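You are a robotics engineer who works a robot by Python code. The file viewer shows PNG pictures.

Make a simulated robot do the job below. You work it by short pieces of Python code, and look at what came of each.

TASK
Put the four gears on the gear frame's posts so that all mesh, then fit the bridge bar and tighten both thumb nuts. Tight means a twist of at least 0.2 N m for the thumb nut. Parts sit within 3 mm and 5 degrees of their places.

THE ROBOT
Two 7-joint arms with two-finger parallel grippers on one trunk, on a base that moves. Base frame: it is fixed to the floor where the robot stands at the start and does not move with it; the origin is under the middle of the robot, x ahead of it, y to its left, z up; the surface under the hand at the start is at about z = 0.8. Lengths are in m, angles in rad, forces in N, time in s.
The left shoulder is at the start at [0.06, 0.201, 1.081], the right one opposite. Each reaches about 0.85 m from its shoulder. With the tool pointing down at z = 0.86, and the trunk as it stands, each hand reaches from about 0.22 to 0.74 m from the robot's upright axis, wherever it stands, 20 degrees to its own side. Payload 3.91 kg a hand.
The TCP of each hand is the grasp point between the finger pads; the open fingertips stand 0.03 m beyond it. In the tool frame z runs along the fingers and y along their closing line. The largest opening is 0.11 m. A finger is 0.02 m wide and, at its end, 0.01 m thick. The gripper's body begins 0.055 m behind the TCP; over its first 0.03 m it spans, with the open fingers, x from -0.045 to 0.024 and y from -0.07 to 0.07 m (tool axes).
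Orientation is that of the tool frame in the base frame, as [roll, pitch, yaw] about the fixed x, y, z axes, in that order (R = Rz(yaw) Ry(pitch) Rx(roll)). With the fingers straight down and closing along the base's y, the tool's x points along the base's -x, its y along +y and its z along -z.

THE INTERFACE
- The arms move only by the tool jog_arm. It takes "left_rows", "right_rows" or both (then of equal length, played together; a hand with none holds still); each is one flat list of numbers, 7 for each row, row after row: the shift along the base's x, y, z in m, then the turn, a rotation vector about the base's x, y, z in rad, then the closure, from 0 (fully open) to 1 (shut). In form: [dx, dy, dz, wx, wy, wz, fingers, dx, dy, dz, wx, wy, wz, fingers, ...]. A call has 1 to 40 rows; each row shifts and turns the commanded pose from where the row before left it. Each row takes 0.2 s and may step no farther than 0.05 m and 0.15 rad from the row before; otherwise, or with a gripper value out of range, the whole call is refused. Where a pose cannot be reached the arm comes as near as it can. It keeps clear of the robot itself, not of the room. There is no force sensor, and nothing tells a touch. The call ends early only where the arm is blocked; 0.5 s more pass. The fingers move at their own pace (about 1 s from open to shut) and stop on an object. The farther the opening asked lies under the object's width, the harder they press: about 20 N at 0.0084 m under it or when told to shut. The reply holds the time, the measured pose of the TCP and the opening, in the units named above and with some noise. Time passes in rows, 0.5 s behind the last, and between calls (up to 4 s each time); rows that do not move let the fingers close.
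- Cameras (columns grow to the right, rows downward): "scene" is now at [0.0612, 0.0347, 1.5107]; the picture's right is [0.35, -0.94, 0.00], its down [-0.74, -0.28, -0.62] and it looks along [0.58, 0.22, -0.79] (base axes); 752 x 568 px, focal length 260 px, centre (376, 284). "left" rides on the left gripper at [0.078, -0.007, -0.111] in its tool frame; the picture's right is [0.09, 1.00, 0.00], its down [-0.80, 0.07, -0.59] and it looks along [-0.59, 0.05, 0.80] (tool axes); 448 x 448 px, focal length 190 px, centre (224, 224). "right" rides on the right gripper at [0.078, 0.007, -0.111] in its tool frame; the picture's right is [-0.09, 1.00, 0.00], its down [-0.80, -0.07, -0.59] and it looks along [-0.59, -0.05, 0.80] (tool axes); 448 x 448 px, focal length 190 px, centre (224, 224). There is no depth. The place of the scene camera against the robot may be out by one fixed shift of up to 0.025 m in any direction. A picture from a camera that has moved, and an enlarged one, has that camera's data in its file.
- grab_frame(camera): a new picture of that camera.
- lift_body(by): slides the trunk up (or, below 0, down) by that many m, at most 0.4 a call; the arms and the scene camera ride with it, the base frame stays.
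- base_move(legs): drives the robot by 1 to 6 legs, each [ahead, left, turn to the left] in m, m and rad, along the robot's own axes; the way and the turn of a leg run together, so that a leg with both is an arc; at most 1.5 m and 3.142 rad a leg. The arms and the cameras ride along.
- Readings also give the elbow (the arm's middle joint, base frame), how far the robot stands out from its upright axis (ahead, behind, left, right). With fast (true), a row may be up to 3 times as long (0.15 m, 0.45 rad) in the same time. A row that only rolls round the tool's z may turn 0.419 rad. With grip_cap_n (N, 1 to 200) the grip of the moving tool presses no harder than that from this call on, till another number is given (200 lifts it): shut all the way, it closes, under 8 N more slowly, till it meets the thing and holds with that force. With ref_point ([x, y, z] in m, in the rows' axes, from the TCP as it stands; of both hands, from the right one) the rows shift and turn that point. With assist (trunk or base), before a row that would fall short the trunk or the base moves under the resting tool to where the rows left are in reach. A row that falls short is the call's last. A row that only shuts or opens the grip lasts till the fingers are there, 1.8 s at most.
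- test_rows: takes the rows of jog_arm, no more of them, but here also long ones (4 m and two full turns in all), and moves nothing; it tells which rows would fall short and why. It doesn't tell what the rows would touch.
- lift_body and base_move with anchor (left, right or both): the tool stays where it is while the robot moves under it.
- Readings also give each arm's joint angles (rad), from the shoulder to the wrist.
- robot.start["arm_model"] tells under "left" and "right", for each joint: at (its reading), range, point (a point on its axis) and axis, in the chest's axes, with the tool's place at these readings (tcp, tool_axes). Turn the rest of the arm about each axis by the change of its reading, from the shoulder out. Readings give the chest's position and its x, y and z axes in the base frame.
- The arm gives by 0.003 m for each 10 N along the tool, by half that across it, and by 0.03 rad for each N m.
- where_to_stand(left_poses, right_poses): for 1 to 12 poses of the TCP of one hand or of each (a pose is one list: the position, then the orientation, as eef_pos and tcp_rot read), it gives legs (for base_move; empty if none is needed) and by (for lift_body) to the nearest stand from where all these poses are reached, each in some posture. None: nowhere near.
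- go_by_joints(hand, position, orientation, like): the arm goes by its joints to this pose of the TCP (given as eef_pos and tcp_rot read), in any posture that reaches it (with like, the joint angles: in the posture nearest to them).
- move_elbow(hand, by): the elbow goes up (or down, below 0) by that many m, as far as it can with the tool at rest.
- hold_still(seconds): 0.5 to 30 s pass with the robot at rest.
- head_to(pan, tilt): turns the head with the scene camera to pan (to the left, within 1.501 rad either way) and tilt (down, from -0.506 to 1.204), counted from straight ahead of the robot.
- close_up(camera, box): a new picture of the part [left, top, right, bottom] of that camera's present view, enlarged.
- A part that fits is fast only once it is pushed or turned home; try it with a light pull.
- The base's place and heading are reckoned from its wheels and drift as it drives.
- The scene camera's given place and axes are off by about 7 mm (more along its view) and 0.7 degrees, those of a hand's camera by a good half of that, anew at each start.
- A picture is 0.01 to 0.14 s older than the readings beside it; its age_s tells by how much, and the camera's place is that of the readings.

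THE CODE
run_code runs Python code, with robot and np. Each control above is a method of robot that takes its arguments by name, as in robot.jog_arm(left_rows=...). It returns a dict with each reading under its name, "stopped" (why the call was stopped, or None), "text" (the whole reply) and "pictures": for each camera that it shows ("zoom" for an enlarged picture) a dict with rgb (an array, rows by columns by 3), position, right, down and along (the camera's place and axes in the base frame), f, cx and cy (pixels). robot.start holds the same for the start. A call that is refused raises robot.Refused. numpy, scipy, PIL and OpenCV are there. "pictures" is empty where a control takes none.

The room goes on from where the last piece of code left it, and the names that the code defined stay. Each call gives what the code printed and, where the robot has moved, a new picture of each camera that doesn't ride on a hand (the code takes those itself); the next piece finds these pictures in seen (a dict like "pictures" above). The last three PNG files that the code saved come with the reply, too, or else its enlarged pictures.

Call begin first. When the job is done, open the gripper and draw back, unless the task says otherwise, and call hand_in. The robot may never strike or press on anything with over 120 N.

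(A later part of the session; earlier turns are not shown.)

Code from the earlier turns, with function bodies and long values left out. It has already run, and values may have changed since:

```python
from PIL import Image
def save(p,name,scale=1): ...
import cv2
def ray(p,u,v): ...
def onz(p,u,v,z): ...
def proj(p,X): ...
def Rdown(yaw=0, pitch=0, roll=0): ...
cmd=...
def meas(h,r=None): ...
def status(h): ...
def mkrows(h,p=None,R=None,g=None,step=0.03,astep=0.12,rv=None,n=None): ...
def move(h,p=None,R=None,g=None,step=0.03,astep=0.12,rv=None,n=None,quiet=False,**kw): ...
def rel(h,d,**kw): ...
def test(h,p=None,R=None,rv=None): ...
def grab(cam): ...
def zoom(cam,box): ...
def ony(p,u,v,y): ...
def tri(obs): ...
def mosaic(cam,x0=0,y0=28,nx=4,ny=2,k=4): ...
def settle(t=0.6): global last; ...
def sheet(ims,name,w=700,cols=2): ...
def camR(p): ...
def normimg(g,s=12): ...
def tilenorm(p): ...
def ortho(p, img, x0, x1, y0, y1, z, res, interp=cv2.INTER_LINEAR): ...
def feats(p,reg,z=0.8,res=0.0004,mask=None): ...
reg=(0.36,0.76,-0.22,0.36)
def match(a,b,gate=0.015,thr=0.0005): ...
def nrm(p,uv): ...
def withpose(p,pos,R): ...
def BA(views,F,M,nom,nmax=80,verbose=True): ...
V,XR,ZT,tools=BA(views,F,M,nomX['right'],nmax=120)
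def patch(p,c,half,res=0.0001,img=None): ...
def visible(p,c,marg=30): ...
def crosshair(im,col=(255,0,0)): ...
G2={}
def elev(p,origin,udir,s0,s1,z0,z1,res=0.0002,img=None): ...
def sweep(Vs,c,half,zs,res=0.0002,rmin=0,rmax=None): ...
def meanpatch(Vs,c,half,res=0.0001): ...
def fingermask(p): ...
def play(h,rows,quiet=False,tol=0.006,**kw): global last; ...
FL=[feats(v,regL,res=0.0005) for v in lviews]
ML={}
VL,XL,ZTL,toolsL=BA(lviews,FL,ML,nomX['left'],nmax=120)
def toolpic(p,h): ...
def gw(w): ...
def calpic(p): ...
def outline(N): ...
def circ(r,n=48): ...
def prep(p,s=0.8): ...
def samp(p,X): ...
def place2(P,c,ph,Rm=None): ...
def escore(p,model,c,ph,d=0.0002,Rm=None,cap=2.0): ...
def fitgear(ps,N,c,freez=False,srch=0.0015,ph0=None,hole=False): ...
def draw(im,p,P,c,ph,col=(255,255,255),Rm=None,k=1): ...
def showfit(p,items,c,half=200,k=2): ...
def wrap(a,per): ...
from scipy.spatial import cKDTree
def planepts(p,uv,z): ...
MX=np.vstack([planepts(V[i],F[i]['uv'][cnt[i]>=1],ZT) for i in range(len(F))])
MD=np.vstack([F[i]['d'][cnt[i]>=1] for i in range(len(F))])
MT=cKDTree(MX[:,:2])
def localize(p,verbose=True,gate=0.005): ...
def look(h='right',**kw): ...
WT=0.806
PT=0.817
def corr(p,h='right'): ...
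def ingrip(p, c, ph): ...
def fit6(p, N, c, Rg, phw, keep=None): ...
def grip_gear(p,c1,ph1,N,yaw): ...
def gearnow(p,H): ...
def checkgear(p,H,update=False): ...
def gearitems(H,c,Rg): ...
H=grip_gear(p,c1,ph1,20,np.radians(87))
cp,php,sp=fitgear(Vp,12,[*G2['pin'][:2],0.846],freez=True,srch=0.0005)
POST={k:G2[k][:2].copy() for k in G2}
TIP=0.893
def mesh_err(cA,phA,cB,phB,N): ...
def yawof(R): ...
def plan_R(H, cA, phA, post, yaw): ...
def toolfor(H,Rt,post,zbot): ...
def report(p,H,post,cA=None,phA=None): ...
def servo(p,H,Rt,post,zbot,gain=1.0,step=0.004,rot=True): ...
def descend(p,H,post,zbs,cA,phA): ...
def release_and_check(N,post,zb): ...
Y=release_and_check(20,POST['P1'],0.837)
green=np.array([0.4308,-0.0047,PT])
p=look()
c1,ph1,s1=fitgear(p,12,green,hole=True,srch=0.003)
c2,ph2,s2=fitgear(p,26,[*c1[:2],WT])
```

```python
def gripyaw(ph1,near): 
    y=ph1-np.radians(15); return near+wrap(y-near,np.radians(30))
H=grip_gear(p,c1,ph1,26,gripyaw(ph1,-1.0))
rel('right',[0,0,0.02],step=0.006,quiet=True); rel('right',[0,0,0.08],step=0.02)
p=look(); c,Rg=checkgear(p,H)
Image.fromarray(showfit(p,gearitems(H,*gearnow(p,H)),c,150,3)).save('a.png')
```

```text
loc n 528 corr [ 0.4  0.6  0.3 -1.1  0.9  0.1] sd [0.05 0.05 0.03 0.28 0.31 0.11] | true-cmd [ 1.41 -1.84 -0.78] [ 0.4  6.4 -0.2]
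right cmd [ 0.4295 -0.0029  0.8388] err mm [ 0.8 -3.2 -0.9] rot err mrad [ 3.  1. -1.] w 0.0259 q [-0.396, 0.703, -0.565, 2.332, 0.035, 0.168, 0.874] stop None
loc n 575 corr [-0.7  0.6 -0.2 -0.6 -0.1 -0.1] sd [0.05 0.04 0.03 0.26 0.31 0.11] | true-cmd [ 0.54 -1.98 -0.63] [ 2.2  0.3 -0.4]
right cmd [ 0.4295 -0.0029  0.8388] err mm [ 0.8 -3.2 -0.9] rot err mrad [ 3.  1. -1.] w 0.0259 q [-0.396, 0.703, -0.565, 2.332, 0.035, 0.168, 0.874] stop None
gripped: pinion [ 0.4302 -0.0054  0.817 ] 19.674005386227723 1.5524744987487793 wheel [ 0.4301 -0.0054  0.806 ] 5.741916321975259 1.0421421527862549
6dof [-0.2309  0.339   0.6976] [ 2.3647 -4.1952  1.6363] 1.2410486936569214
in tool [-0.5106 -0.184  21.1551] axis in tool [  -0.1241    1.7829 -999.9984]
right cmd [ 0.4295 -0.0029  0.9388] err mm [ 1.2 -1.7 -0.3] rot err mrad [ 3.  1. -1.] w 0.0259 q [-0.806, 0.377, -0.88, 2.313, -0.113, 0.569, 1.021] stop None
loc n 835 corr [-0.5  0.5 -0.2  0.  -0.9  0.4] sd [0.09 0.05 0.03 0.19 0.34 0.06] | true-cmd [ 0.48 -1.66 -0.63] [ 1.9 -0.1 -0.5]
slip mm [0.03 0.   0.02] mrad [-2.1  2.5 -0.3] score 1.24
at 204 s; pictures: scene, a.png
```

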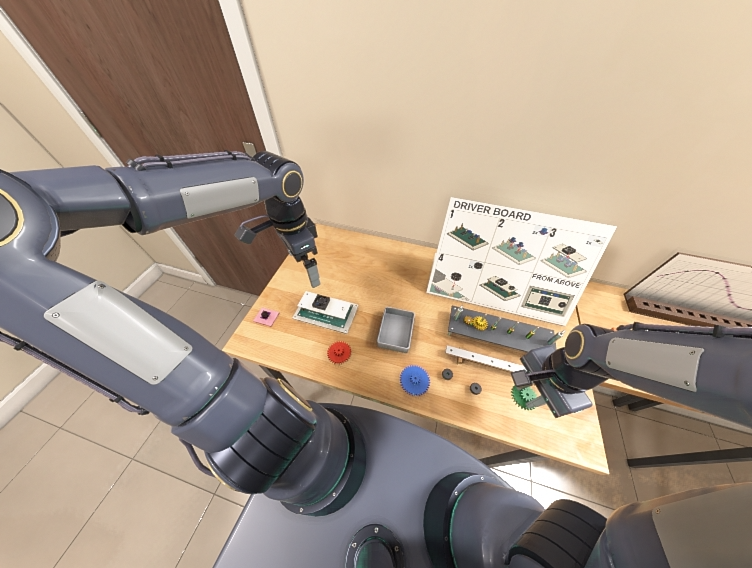

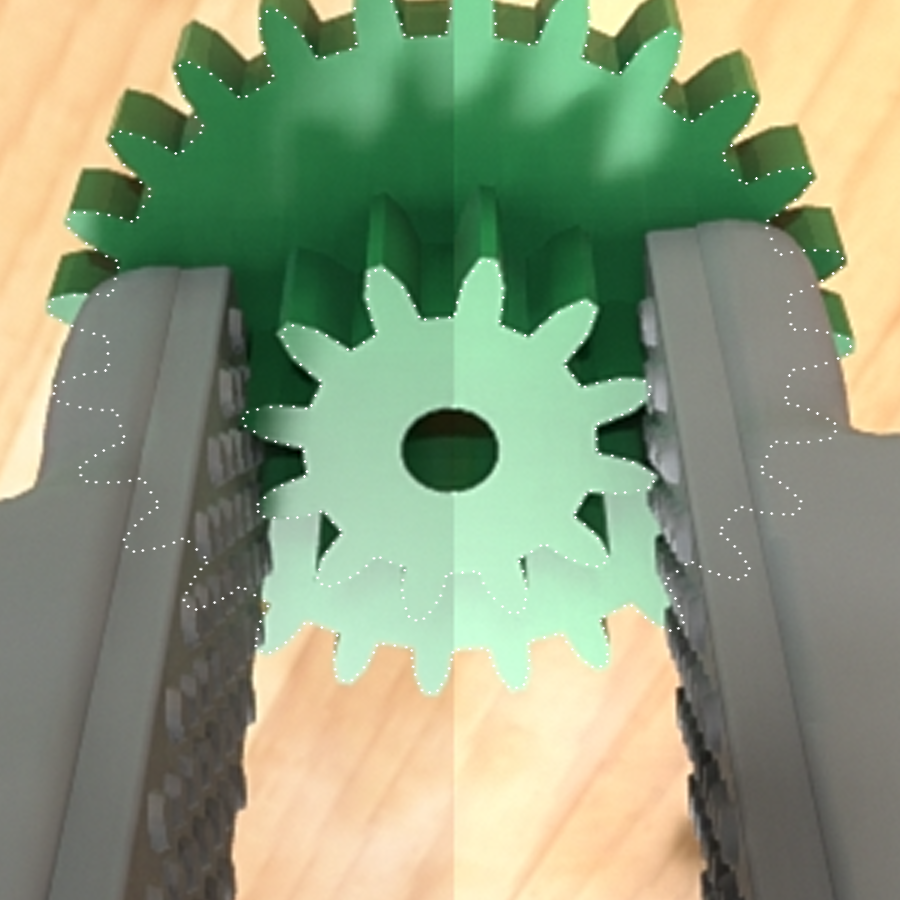

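```python
def approach(H,key,cA,phA,yaw=-1.50):
    post=POST[key]
    Rt=plan_R(H,cA,phA,post,yaw)
    move('right',p=toolfor(H,Rt,post,TIP+0.04),R=Rt,quiet=True)
    move('right',p=toolfor(H,Rt,post,TIP+0.014)+[-0.001,0.0017,0],step=0.01)
    p=look(); checkgear(p,H); report(p,H,post,cA,phA)
    a,pa,s=fitgear(p,12,cA,srch=0.0005); print('previous pinion',a,np.degrees(wrap(pa-phA,np.pi/6)),s)
    for i,zb in enumerate((0.008,0.005,0.003,0.002)):
        p=servo(p,H,Rt,post,TIP+zb,rot=(i==0),gain=1 if i<2 else 0.7); b,ax=report(p,H,post,cA,phA)
    im=p['rgb'].copy()
    for k in G2:
        u,v=proj(p,G2[k]); cv2.circle(im,(int(u),int(v)),3,(255,0,0),1)
    draw(im,p,outline(12)[0],cA,phA)
    Image.fromarray(im[:,448:1344]).save('a.png')
    return p,Rt
move('right',p=[0.48,0.0,0.98],quiet=True)
p,Rt=approach(H,'P2',Y[0],Y[1])
```

```text
right cmd [0.6215 0.0577 0.9462] err mm [ 1.6 -1.6 -0.5] rot err mrad [-2.  7.  2.] w 0.0259 q [-0.635, 0.838, -0.738, 1.59, 0.22, 0.909, 1.323] stop None
loc n 1212 corr [ 0.2 -0.4 -0.6  0.9 -0.6 -1. ] sd [0.04 0.04 0.04 0.11 0.14 0.08] | true-cmd [ 1.7  -2.56 -0.41] [-2.4  6.2  0.2]
slip mm [ 0.01 -0.11 -0.15] mrad [-3.3 -2.2  0.4] score 1.27
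bottom off mm [ 0.45 -0.96] top off [ 0.57 -0.91] zbot 0.9066 tilt [6.2 2.4] mesh err mm 0.01
previous pinion [0.6198 0.0935 0.8564] 0.21837243310199847 1.5586246252059937
loc n 1296 corr [ 0.4 -0.   0.1  0.   0.4 -0.8] sd [0.03 0.03 0.03 0.08 0.12 0.05] | true-cmd [ 1.99 -2.23 -0.94] [-2.5  4.9  0.6]
bottom off mm [0.35 0.33] top off [0.33 0.33] zbot 0.9005 tilt [-1.4  0.1] mesh err mm 0.01
loc n 1220 corr [ 0.3  0.6 -0.1 -0.5  0.3 -0.3] sd [0.04 0.04 0.04 0.11 0.13 0.08] | true-cmd [ 1.75 -1.83 -0.99] [-2.5  4.9  0.5]
bottom off mm [-0.22  0.39] top off [-0.25  0.4 ] zbot 0.8980 tilt [-1.4  0.2] mesh err mm 0.01
loc n 1303 corr [ 0.4  0.6 -0.2 -0.   1.3  0.8] sd [0.03 0.03 0.02 0.08 0.11 0.05] | true-cmd [ 1.93 -2.15 -0.75] [-2.4  5.   0.4]
bottom off mm [ 0.13 -0.2 ] top off [ 0.11 -0.2 ] zbot 0.8962 tilt [-1.3  0.1] mesh err mm 0.01
loc n 1271 corr [ 0.4  1.  -0.8 -0.3 -0.8 -0.3] sd [0.03 0.03 0.02 0.08 0.11 0.05] | true-cmd [ 2.31 -2.46 -0.88] [-2.6  5.3  0.4]
bottom off mm [ 0.42 -0.37] top off [ 0.4  -0.37] zbot 0.8949 tilt [-0.9  0.2] mesh err mm 0.00
at 213 s; pictures: scene, a.png
```

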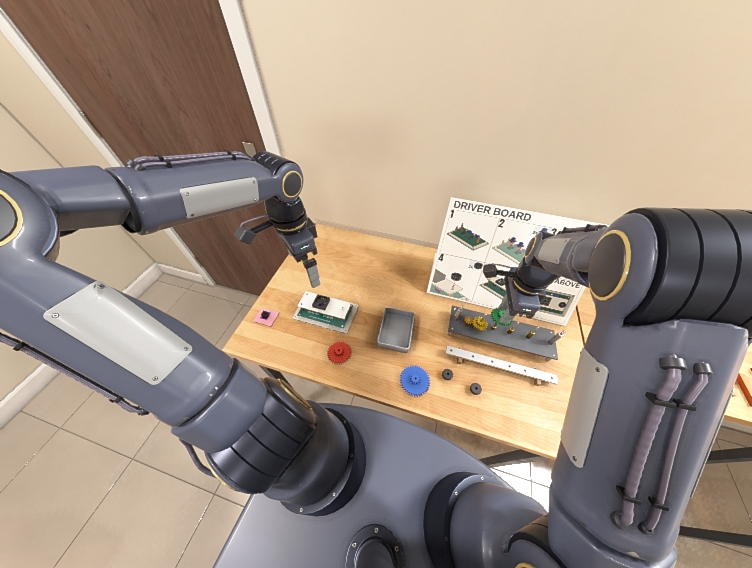

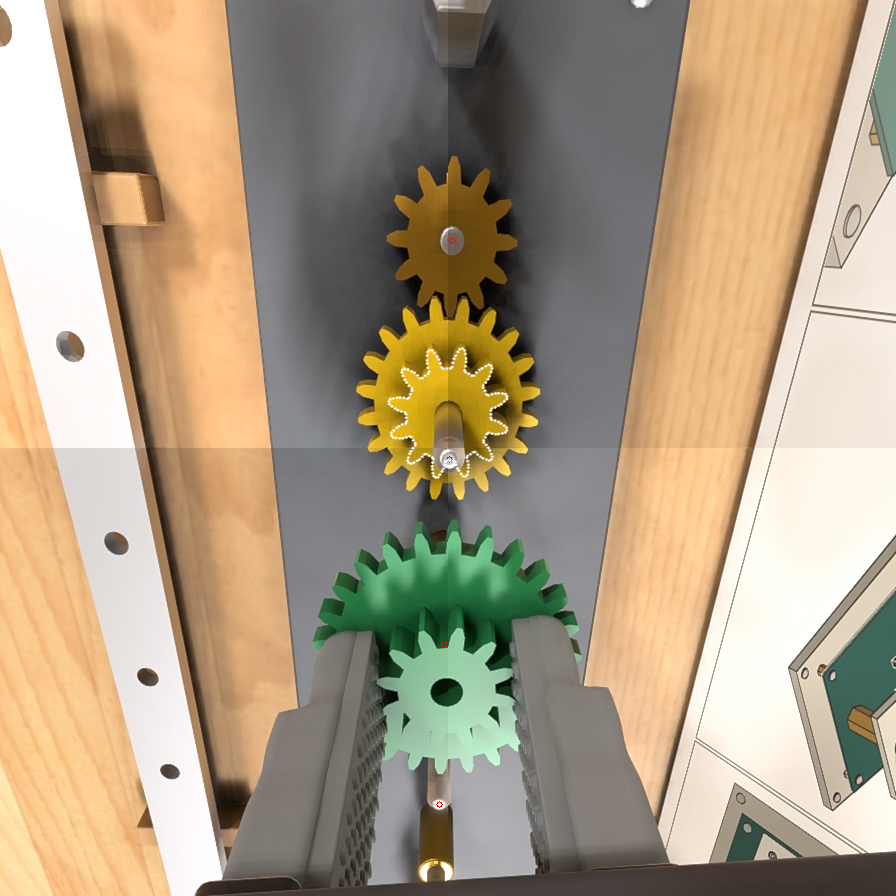

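```python
p=descend(p,H,POST['P2'],[TIP-0.003,TIP-0.012,0.860,0.8535,0.8478],Y[0],Y[1])
im=np.array(Image.open('a.png')); Image.fromarray(im[:,-1680:]).save('a.png')
```

```text
loc n 1261 corr [ 0.2  0.1 -0.6 -0.6  1.1  0.1] sd [0.03 0.03 0.02 0.08 0.11 0.05] | true-cmd [ 1.74 -2.17 -0.13] [-3.7  4.7  0.3]
bottom off mm [-0.33  0.05] top off [-0.35  0.08] zbot 0.8908 tilt [-1.6  1.4] mesh err mm 0.00
slip mm [-0.   -0.01  0.05] mrad [-2.4 -2.   0.4] score 1.29
loc n 1145 corr [ 0.1  0.5  0.   0.5 -0.7 -0.5] sd [0.03 0.03 0.02 0.09 0.11 0.06] | true-cmd [ 1.66 -2.31 -0.54] [-3.6  5.   0.5]
bottom off mm [-0.24 -0.12] top off [-0.26 -0.1 ] zbot 0.8806 tilt [-1.2  1.3] mesh err mm 0.01
slip mm [-0.   -0.07 -0.04] mrad [-1.9 -1.9  0.4] score 1.3
loc n 976 corr [0.2 0.4 0.3 0.  0.6 1.3] sd [0.03 0.03 0.02 0.11 0.12 0.06] | true-cmd [ 1.53 -2.37 -1.27] [-3.4  4.9  0.5]
bottom off mm [-0.24 -0.13] top off [-0.26 -0.11] zbot 0.8593 tilt [-1.3  1.1] mesh err mm 0.01
slip mm [ 0.02 -0.18 -0.23] mrad [-3.2 -2.1  0.3] score 1.28
loc n 847 corr [ 0.1 -0.1 -0.4  0.6  0.8  0.6] sd [0.03 0.03 0.02 0.12 0.12 0.07] | true-cmd [ 1.41 -2.46 -1.34] [-3.2  5.   0.3]
bottom off mm [-0.23 -0.15] top off [-0.25 -0.13] zbot 0.8534 tilt [-1.2  0.8] mesh err mm 0.00
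slip mm [-0.    0.09  0.27] mrad [-2.4 -1.7  0.7] score 1.26
loc n 797 corr [ 0.7  0.5 -0.7  0.9  0.5  0.2] sd [0.04 0.03 0.02 0.13 0.13 0.07] | true-cmd [ 1.25 -2.52 -1.61] [-3.1  4.9  0.3]
bottom off mm [-0.26 -0.14] top off [-0.28 -0.13] zbot 0.8475 tilt [-1.3  0.7] mesh err mm 0.00
slip mm [-0.03  0.08  0.28] mrad [-1.6 -3.6  0.2] score 1.22
at 222 s; pictures: scene, a.png
```

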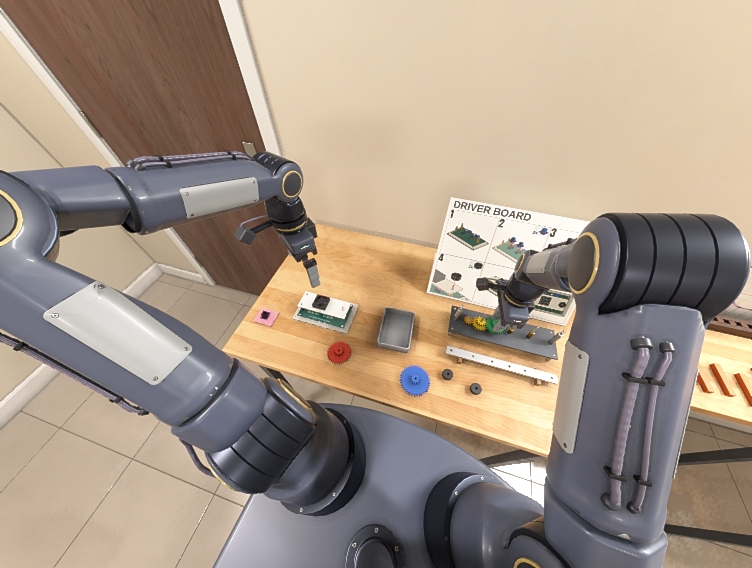

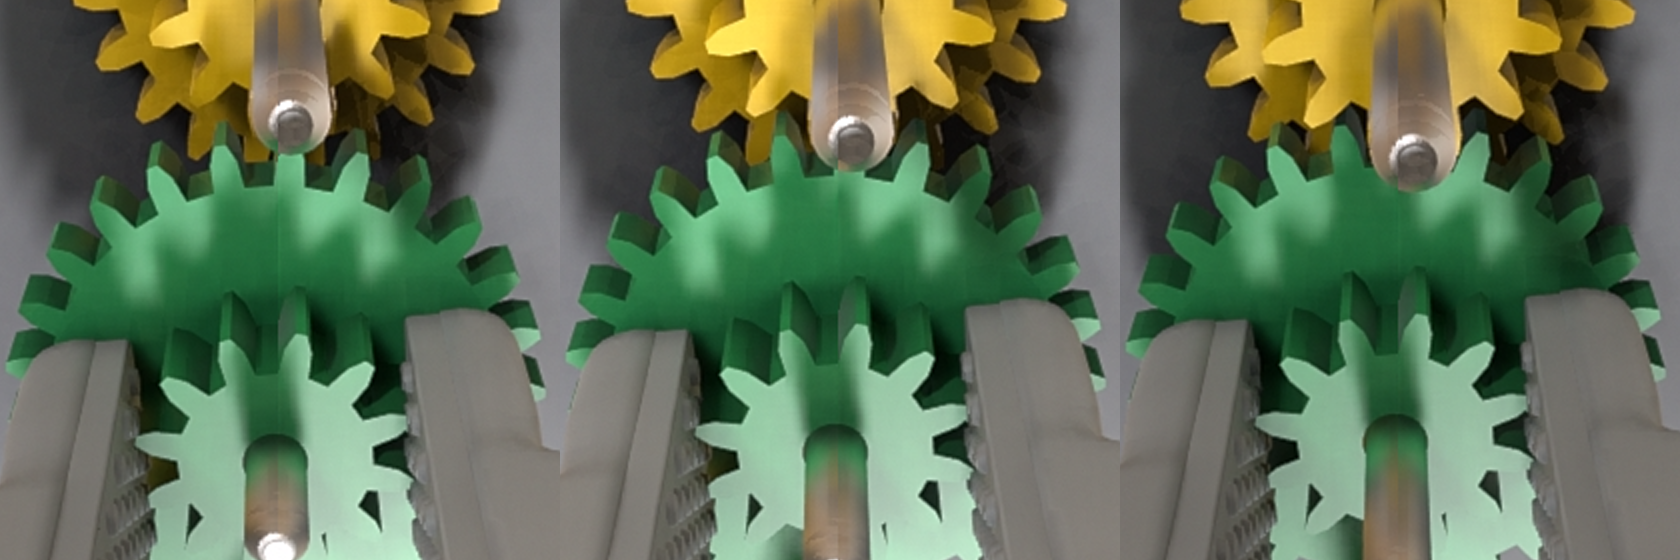

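```python
GR=release_and_check(26,POST['P2'],0.8473)
import shutil; shutil.copy('a.png','b.png')
move('left',p=[0.45,0.68,1.08],R=Rdown(-0.3))
move('right',p=[0.56,0.10,0.99],R=Rdown(-0.1),g=gw(0.045),quiet=True)
move('right',p=[0.47,0.25,0.99],R=Rdown(1.0),quiet=True)
move('right',p=[0.4135,0.4387,0.97],R=Rdown(1.52))
test('right',p=[0.4135,0.4387,0.838])
move('right',p=[0.4135,0.4387,0.895],step=0.02)
settle(); p=calpic(mosaic('right')); save(p,'a.png',0.7)
```

```text
loc n 970 corr [ 0.5  0.3 -1.2  0.6  0.   1.2] sd [0.04 0.03 0.03 0.11 0.13 0.08] | true-cmd [ 1.56 -2.21 -1.49] [-4.1  5.8  0.2]
loc n 1481 corr [ 0.1  1.5 -0.4  0.3 -1.   0.8] sd [0.03 0.03 0.02 0.08 0.11 0.05] | true-cmd [ 0.93 -1.93 -1.56] [-4.4  5.7  0.5]
pinion [0.6222 0.0557 0.8655] 25.52271051232774 1.6217401027679443 wheel [0.6223 0.0556 0.8545] 9.393586976829454 1.7303268909454346
left cmd [0.45 0.68 1.08] err mm [ 1.  -1.9 -1.5] rot err mrad [ 1.  4. -3.] w 0.1097 q [1.714, 0.157, 1.26, 1.688, -0.485, 1.274, -0.653] stop None
right cmd [0.4135 0.4387 0.97  ] err mm [ 0.4 -2.7  0.2] rot err mrad [-1. -2.  5.] w 0.0449 q [-1.018, 1.019, 0.086, 1.405, -0.278, 1.045, -0.274] stop None
every row is in reach
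right cmd [0.4135 0.4387 0.895 ] err mm [ 2.1 -3.  -0.7] rot err mrad [ 2. -3.  2.] w 0.0449 q [-1.002, 1.15, 0.061, 1.442, -0.305, 0.874, -0.253] stop None
at 239 s; pictures: scene, b.png, a.png
```

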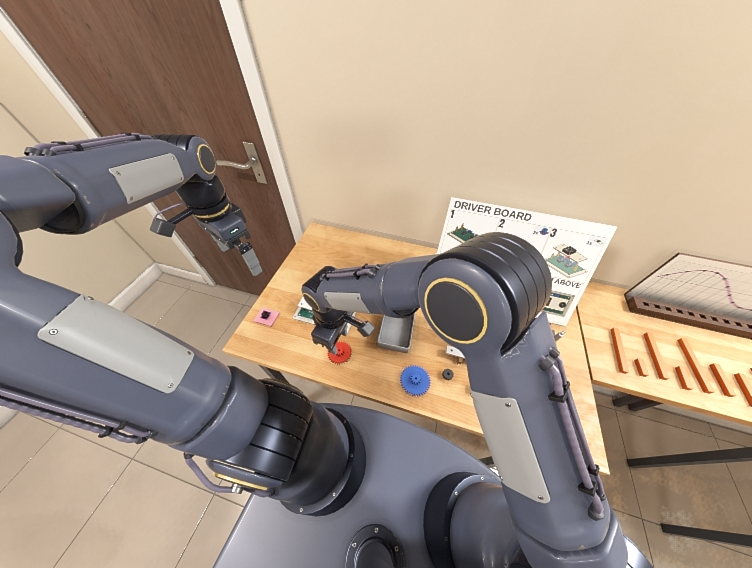

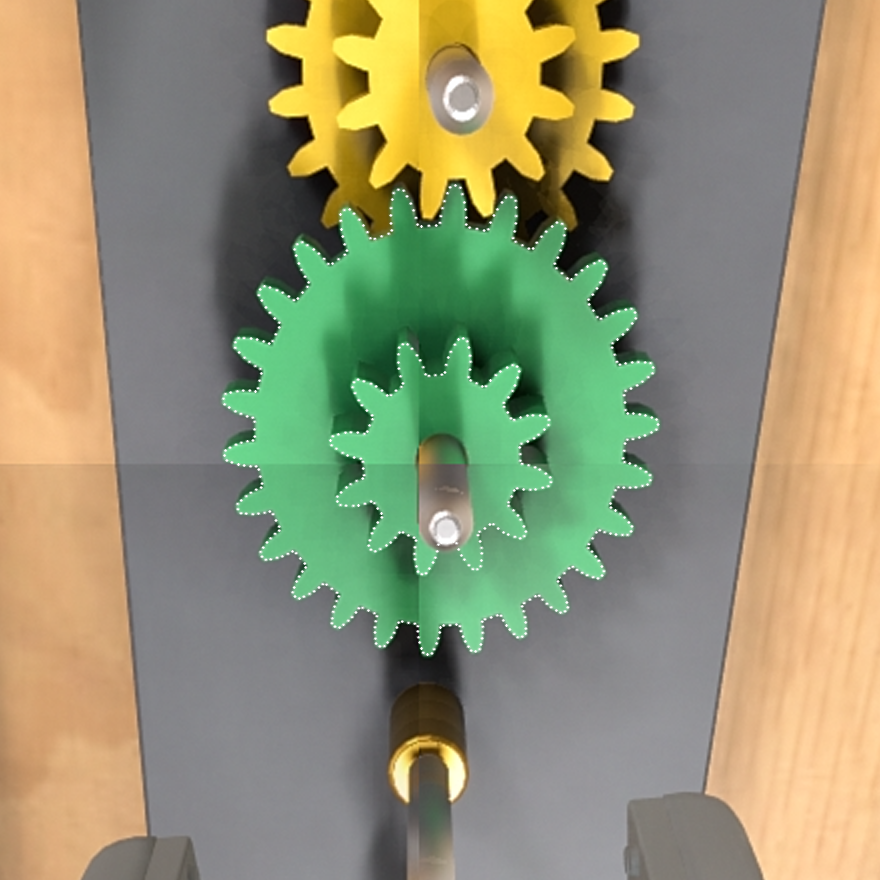

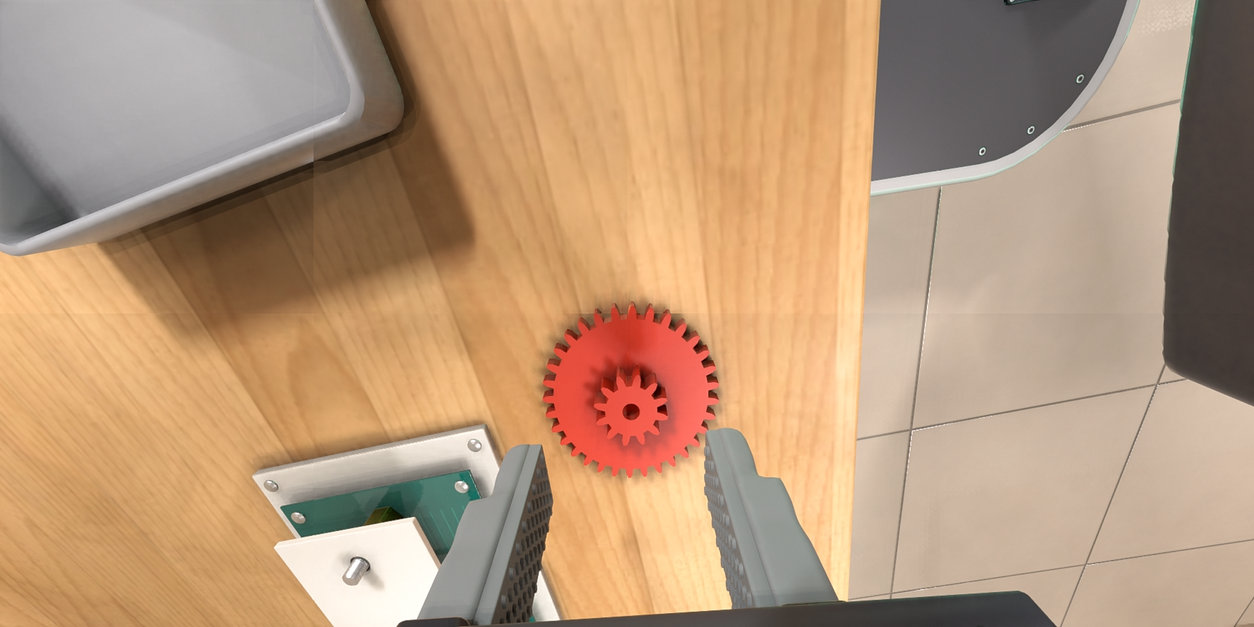

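```python
cntL=[np.zeros(len(f['X']),int) for f in FL]
for (i,j),m in ML.items():
    A_=planepts(VL[i],FL[i]['uv'][m[:,0]],ZTL); B_=planepts(VL[j],FL[j]['uv'][m[:,1]],ZTL)
    ok=np.linalg.norm(A_-B_,axis=1)<0.0004
    cntL[i][m[ok,0]]+=1; cntL[j][m[ok,1]]+=1
LX=np.vstack([planepts(VL[i],FL[i]['uv'][cntL[i]>=1],ZTL) for i in range(len(FL))]); LD=np.vstack([FL[i]['d'][cntL[i]>=1] for i in range(len(FL))])
a=[];b=[]
for i,l in enumerate(MT.query_ball_point(LX[:,:2],0.005)):
    if l:
        d=np.linalg.norm(MD[l]-LD[i],axis=1); j=d.argmin()
        if d[j]<200: a.append(i); b.append(l[j])
A2,inl=cv2.estimateAffinePartial2D(LX[a,:2]*1000,MX[b,:2]*1000,ransacReprojThreshold=0.4); print(A2,inl.sum(),len(a))
LX2=np.c_[(LX[:,:2]*1000@A2[:,:2].T+A2[:,2])/1000,np.full(len(LX),ZT)]
sel=LX2[:,1]>0.22
MX=np.vstack([MX,LX2[sel]]); MD=np.vstack([MD,LD[sel]]); MT=cKDTree(MX[:,:2])
reg0=reg; reg=(0.33,0.73,0.15,0.65)
move('right',p=[0.4125,0.4407,0.865],step=0.015)
p=look()
c1,ph1,s1=fitgear(p,12,[0.4135,0.4387,PT],hole=True,srch=0.003); c2,ph2,s2=fitgear(p,32,[*c1[:2],WT])
print(c1,np.degrees(ph1),s1,c2,np.degrees(ph2),s2)
Image.fromarray(showfit(p,[(outline(12)[0],c1,ph1),(outline(32)[0],c2,ph2)],c2,170,3)).save('a.png')
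```

```text
[[ 1.0029  0.0021 -2.2187]
 [-0.0021  1.0029  0.4686]] 4389 4817
right cmd [0.4125 0.4407 0.865 ] err mm [ 2.5 -2.1 -0.8] rot err mrad [ 2. -3.  2.] w 0.0449 q [-1.0, 1.215, 0.052, 1.435, -0.316, 0.817, -0.244] stop None
loc n 697 corr [-0.3  0.9  0.   0.7  1.2 -0. ] sd [0.03 0.04 0.03 0.21 0.15 0.07] | true-cmd [ 1.57 -1.32 -1.07] [ 2.3 -1.3  0.8]
[0.4134 0.4397 0.817 ] 12.04882762565899 1.5836843252182007 [0.4134 0.4397 0.806 ] 2.6427115870126077 1.3706319332122803
at 241 s; pictures: scene, a.png
```

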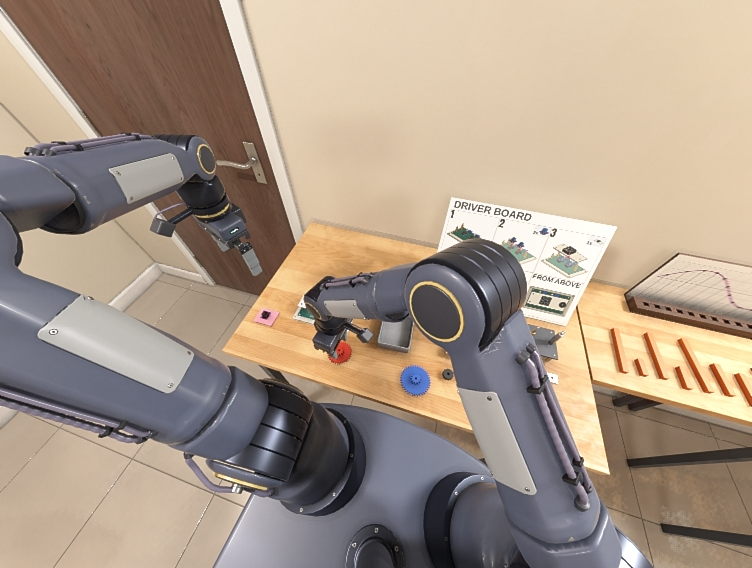

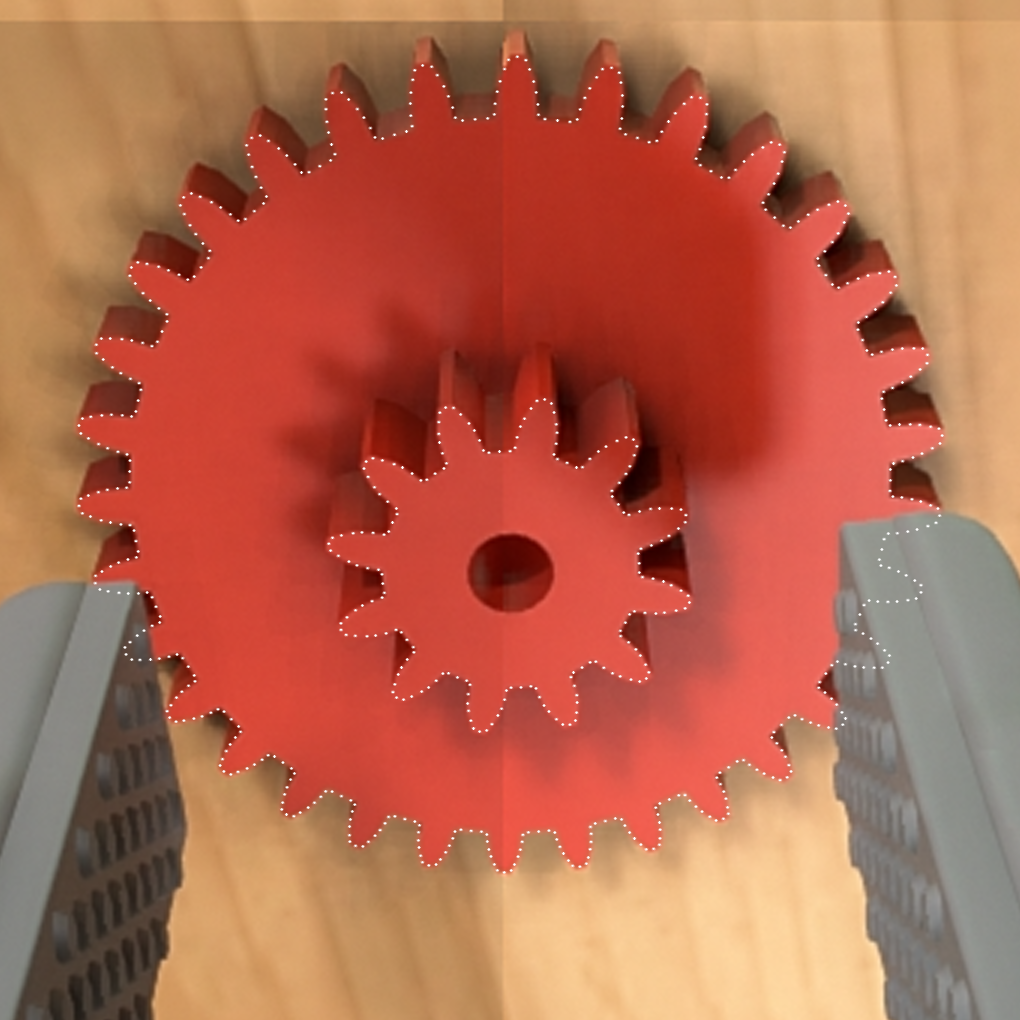

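```python
H=grip_gear(p,c1,ph1,32,gripyaw(ph1,1.52))
rel('right',[0,0,0.02],step=0.006,quiet=True); rel('right',[0,0,0.10],step=0.02)
p=look(); c,Rg=checkgear(p,H)
Image.fromarray(showfit(p,gearitems(H,*gearnow(p,H)),c,190,2)).save('b.png')
assert np.linalg.norm(c-gearnow(p,H)[0])<0.001
reg=reg0
move('right',p=[0.47,0.22,0.99],R=Rdown(1.0),quiet=True)
move('right',p=[0.56,0.06,0.99],R=Rdown(-0.3),quiet=True)
p,Rt=approach(H,'P3',GR[0],GR[1])
```

```text
loc n 561 corr [ 0.3  0.3 -0.1 -0.1  0.7 -0.9] sd [0.03 0.05 0.04 0.28 0.19 0.08] | true-cmd [ 1.36 -1.8  -1.43] [ 4.6 -2.9  2.2]
right cmd [0.4121 0.4415 0.8394] err mm [ 1.4 -1.  -2. ] rot err mrad [ 2. -2.  3.] w 0.0257 q [-0.997, 1.271, 0.045, 1.422, -0.323, 0.775, -0.239] stop None
loc n 436 corr [ 0.3  0.4  0.1  0.   0.2 -0.4] sd [0.04 0.06 0.04 0.35 0.24 0.09] | true-cmd [ 2.04 -1.07 -1.28] [ 2.8 -0.8  2.2]
right cmd [0.4121 0.4415 0.8394] err mm [ 1.4 -1.  -2. ] rot err mrad [ 2. -2.  3.] w 0.0257 q [-0.997, 1.271, 0.045, 1.422, -0.323, 0.775, -0.239] stop None
gripped: pinion [0.4143 0.4402 0.817 ] 12.123352085900343 1.4691184759140015 wheel [0.4143 0.4401 0.806 ] 2.6523344121865833 1.2240487337112427
6dof [-0.0072 -0.117   0.1915] [-1.0622  0.8508  0.1324] 1.3047199249267578
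in tool [ 0.2593 -0.1862 21.1526] axis in tool [  -0.3828    0.4862 -999.9998]
right cmd [0.4121 0.4415 0.9594] err mm [ 1.  -0.9 -1.1] rot err mrad [ 2. -2.  3.] w 0.0257 q [-1.026, 1.045, 0.068, 1.396, -0.264, 1.026, -0.279] stop None
loc n 1784 corr [ 0.5  0.3 -0.3 -0.1 -0.6 -0.7] sd [0.03 0.03 0.03 0.07 0.11 0.04] | true-cmd [ 1.71 -1.33 -1.04] [ 2.6 -1.1  2.1]
slip mm [0.01 0.   0.03] mrad [-0.5  1.8 -0.4] score 1.25
right cmd [0.6246 0.0129 0.9462] err mm [ 1.4 -0.9 -1.5] rot err mrad [2. 4. 1.] w 0.0257 q [-0.564, 0.819, -0.773, 1.587, 0.236, 0.911, 1.269] stop None
loc n 1527 corr [ 0.5  0.4 -0.5 -1.2  0.4  0.1] sd [0.03 0.03 0.02 0.08 0.11 0.05] | true-cmd [ 1.79 -1.49 -1.09] [0.4 4.6 1.3]
slip mm [0.01 0.06 0.07] mrad [-2.5  1.2 -0.6] score 1.41
bottom off mm [0.61 0.22] top off [0.7  0.21] zbot 0.9059 tilt [ 4.6 -0.4] mesh err mm 0.04
previous pinion [0.6223 0.0556 0.8655] 0.12534089809015692 1.66891610622406
loc n 1353 corr [ 0.9  0.5 -0.7 -1.6  0.9 -0. ] sd [0.03 0.03 0.03 0.09 0.11 0.06] | true-cmd [ 2.13 -1.56 -1.42] [0.9 9.  2.6]
bottom off mm [ 0.16 -0.05] top off [ 0.24 -0.06] zbot 0.9007 tilt [ 4.4 -0.4] mesh err mm 0.04
loc n 1419 corr [ 0.4  0.6 -0.6 -1.4  0.9 -0.5] sd [0.03 0.03 0.02 0.08 0.11 0.05] | true-cmd [ 2.34 -1.27 -1.51] [0.9 9.4 2.5]
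bottom off mm [0.12 0.3 ] top off [0.21 0.29] zbot 0.8979 tilt [ 4.8 -0.5] mesh err mm 0.04
loc n 1258 corr [ 0.7  0.6 -0.5 -0.8  1.2 -0.7] sd [0.03 0.03 0.03 0.08 0.12 0.05] | true-cmd [ 2.88 -1.58 -1.25] [1.  9.4 2.6]
bottom off mm [ 0.51 -0.22] top off [ 0.6  -0.23] zbot 0.8963 tilt [ 4.8 -0.5] mesh err mm 0.04
loc n 1303 corr [ 0.8  0.6 -0.5 -1.2  1.6  0.1] sd [0.03 0.04 0.04 0.12 0.13 0.08] | true-cmd [ 2.32 -1.6  -1.63] [0.6 9.3 2.8]
bottom off mm [-0.46 -0.09] top off [-0.37 -0.09] zbot 0.8946 tilt [ 4.7 -0.2] mesh err mm 0.05
at 262 s; pictures: scene, b.png, a.png
```

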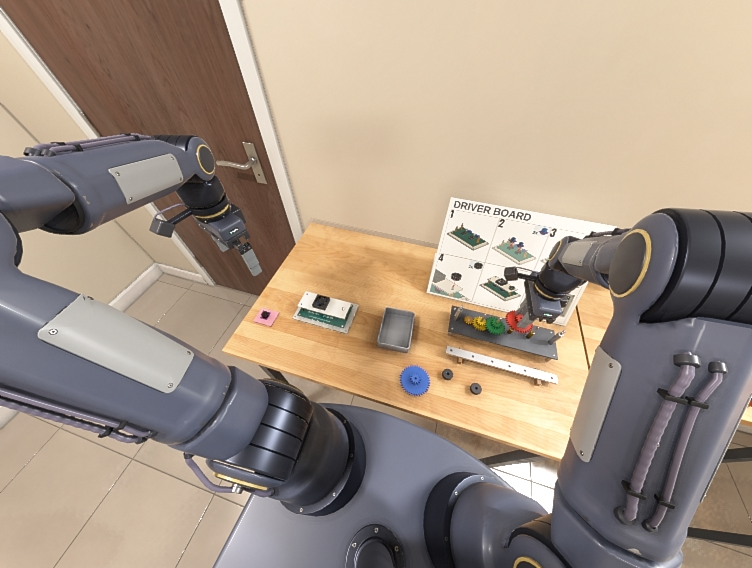

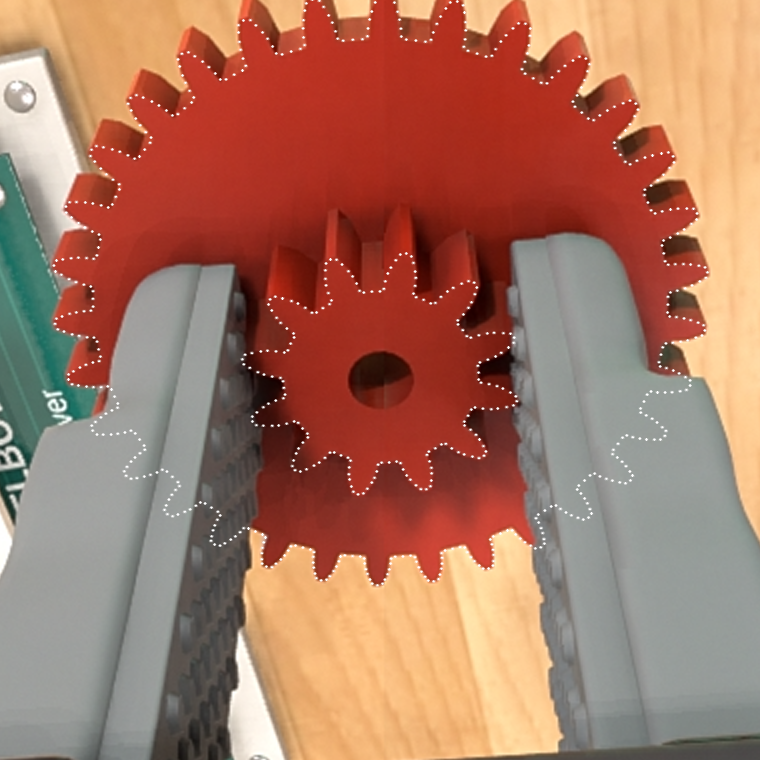

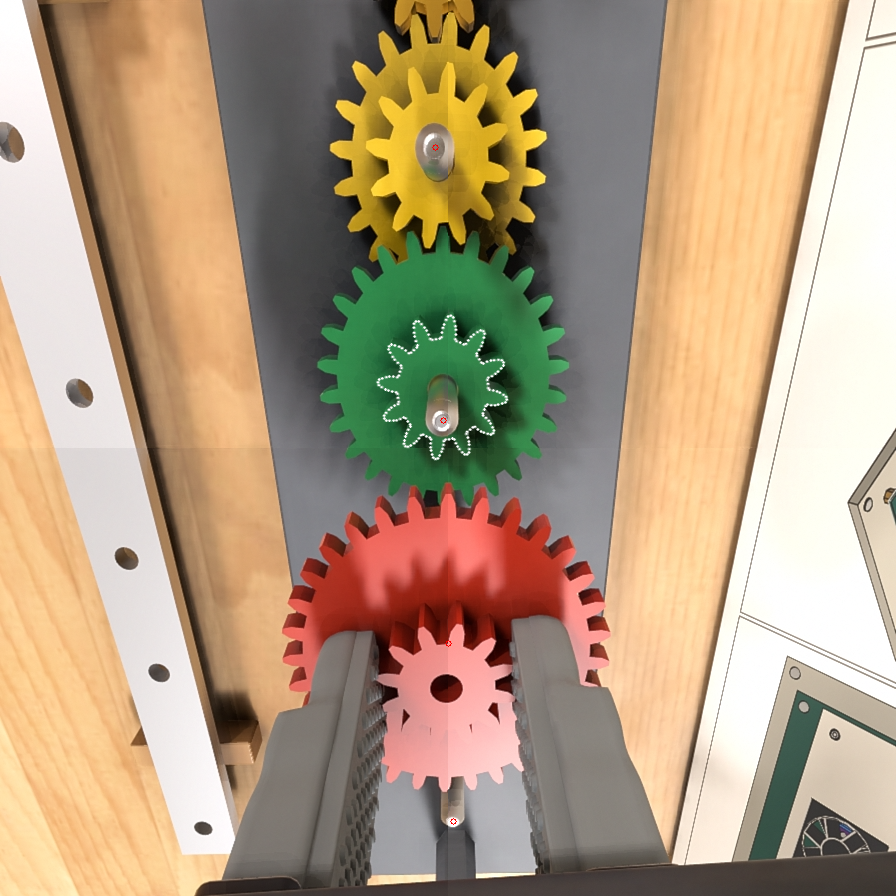

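```python
p=descend(p,H,POST['P3'],[TIP-0.003,TIP-0.012,0.869,0.8625,0.857],GR[0],GR[1])
im=np.array(Image.open('a.png')); Image.fromarray(im[:,-1680:]).save('a.png')
```

```text
loc n 1299 corr [-0.3  0.1 -0.  -0.6  0.3  0.5] sd [0.03 0.03 0.02 0.09 0.11 0.05] | true-cmd [ 2.56 -1.44 -2.02] [0.4 9.4 2.7]
bottom off mm [-0.04  0.11] top off [0.04 0.11] zbot 0.8896 tilt [4.8 0.1] mesh err mm 0.05
slip mm [ 0.02  0.05 -0.  ] mrad [-4.   2.2 -1. ] score 1.42
loc n 1197 corr [ 0.3  1.1 -0.1 -0.7 -0.1  0.4] sd [0.03 0.03 0.02 0.1  0.11 0.06] | true-cmd [ 2.31 -1.44 -1.65] [0.7 8.9 2.5]
bottom off mm [-0.29  0.06] top off [-0.21  0.06] zbot 0.8814 tilt [ 4.3 -0.2] mesh err mm 0.04
slip mm [ 0.03  0.01 -0.02] mrad [-2.3  1.7 -0.4] score 1.43
loc n 1104 corr [-0.4  1.7 -0.4 -1.9 -0.6 -0.5] sd [0.03 0.04 0.05 0.14 0.13 0.09] | true-cmd [ 2.23 -1.34 -1.13] [-0.5  9.1  2.7]
bottom off mm [-0.28  0.09] top off [-0.2   0.11] zbot 0.8695 tilt [4.5 1. ] mesh err mm 0.05
slip mm [-0.    0.1   0.16] mrad [-1.9 -0.1  0.3] score 1.42
loc n 1094 corr [ 0.2  0.8 -0.2 -0.4  1.  -0.2] sd [0.03 0.03 0.02 0.11 0.11 0.06] | true-cmd [ 2.42 -1.42 -1.18] [0.8 9.2 2.5]
bottom off mm [0.01 0.01] top off [0.09 0.  ] zbot 0.8625 tilt [ 4.6 -0.4] mesh err mm 0.04
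slip mm [0.01 0.1  0.18] mrad [-1.   1.1 -0.2] score 1.41
loc n 1039 corr [-0.3  0.4 -0.7 -1.3  0.3 -0.1] sd [0.03 0.03 0.02 0.12 0.12 0.06] | true-cmd [ 2.32 -1.33 -2.02] [-0.   9.4  2.4]
bottom off mm [-0.14  0.07] top off [-0.06  0.07] zbot 0.8562 tilt [4.8 0.5] mesh err mm 0.04
slip mm [-0.02  0.1   0.2 ] mrad [-0.7 -0.5  0. ] score 1.43
at 271 s; pictures: scene, a.png
```

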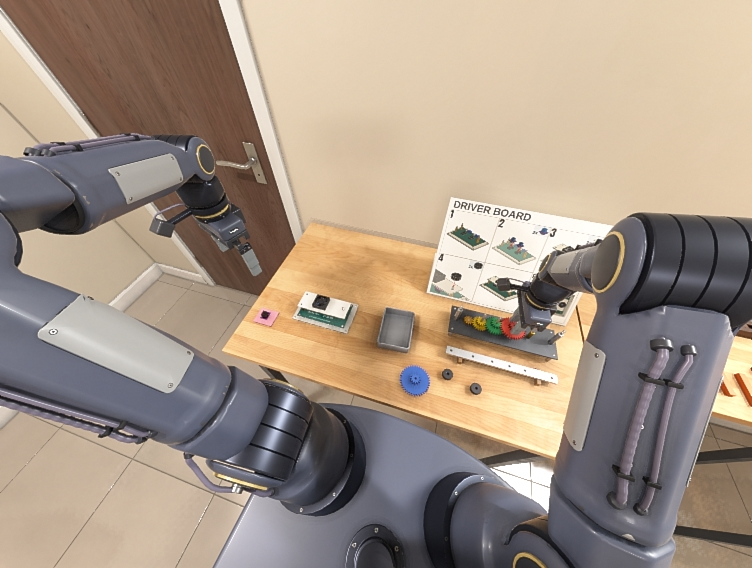

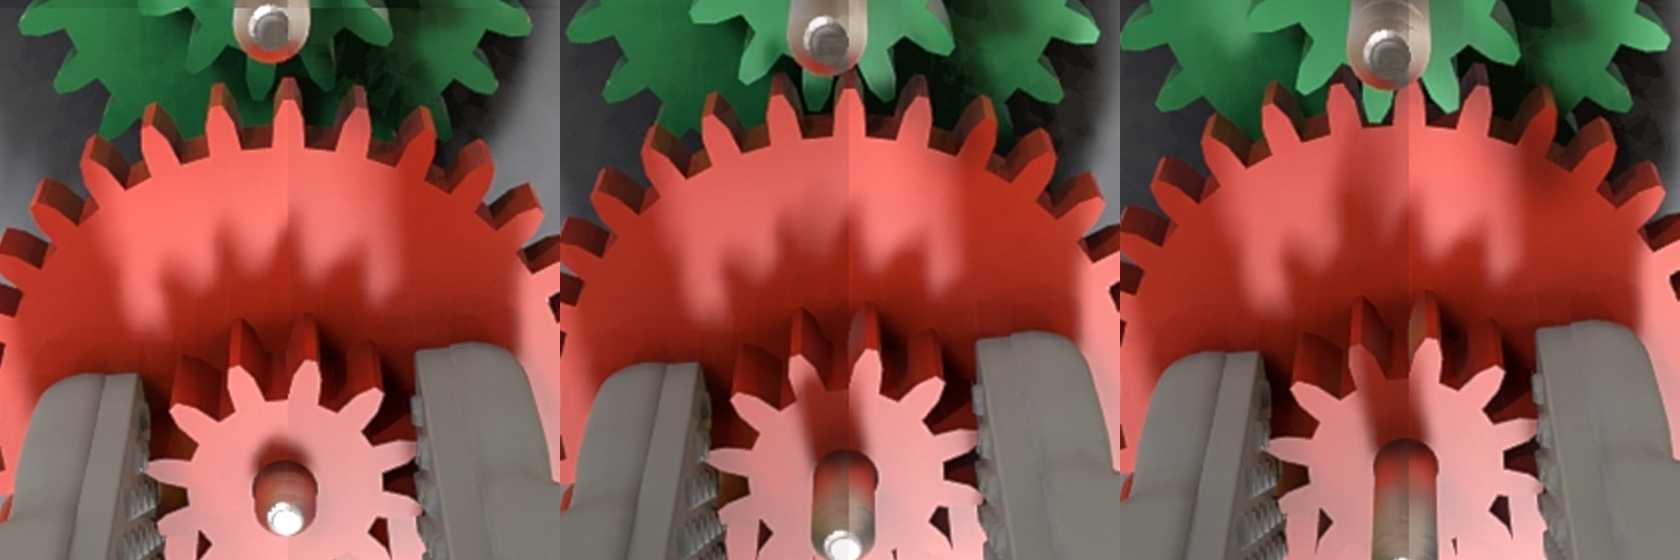

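```python
RD=release_and_check(32,POST['P3'],0.8563)
shutil.copy('a.png','b.png')
move('right',p=[0.56,0.05,0.99],R=Rdown(-0.1),g=gw(0.045),quiet=True)
move('right',p=[0.413,0.225,0.97],R=Rdown(1.52))
move('right',p=[0.413,0.225,0.865],step=0.02)
p=look()
c1,ph1,s1=fitgear(p,12,[0.4135,0.2235,PT],hole=True,srch=0.003); c2,ph2,s2=fitgear(p,38,[*c1[:2],WT])
print(c1,np.degrees(ph1),s1,c2,np.degrees(ph2),s2)
Image.fromarray(showfit(p,[(outline(12)[0],c1,ph1),(outline(38)[0],c2,ph2)],c2,200,2)).save('a.png')
```

```text
loc n 1193 corr [-0.1  0.2  0.1  0.8  0.3 -0.2] sd [0.03 0.03 0.02 0.1  0.12 0.06] | true-cmd [ 2.38 -0.88 -1.28] [2.  1.5 2.5]
loc n 1469 corr [-0.4 -0.5  0.5  0.4 -0.2 -0.6] sd [0.04 0.03 0.03 0.09 0.12 0.05] | true-cmd [ 1.82 -1.16 -1.17] [1.8 1.4 2.8]
pinion [0.6253 0.0117 0.8745] 22.360305780210787 1.5051298141479492 wheel [0.6253 0.0117 0.8635] 1.7948779890877473 1.6518863439559937
right cmd [0.413 0.225 0.97 ] err mm [ 1.6 -1.4 -2.5] rot err mrad [-0. -5. -0.] w 0.0447 q [-0.787, 0.562, -0.009, 2.066, -0.351, 0.789, -0.463] stop None
right cmd [0.413 0.225 0.865] err mm [ 2.7 -1.3 -1. ] rot err mrad [-3. -1. -4.] w 0.0447 q [-0.782, 0.855, -0.099, 2.112, -0.456, 0.447, -0.374] stop None
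loc n 972 corr [-0.8  0.9 -0.4 -0.5  0.7 -0.1] sd [0.02 0.05 0.03 0.25 0.12 0.06] | true-cmd [ 0.85 -0.88 -1.65] [-2.5 -2.4 -2.2]
[0.4149 0.2226 0.817 ] 11.880425432198773 1.717767357826233 [0.4149 0.2226 0.806 ] 5.5393365306538485 1.461289882659912
at 286 s; pictures: scene, b.png, a.png
```

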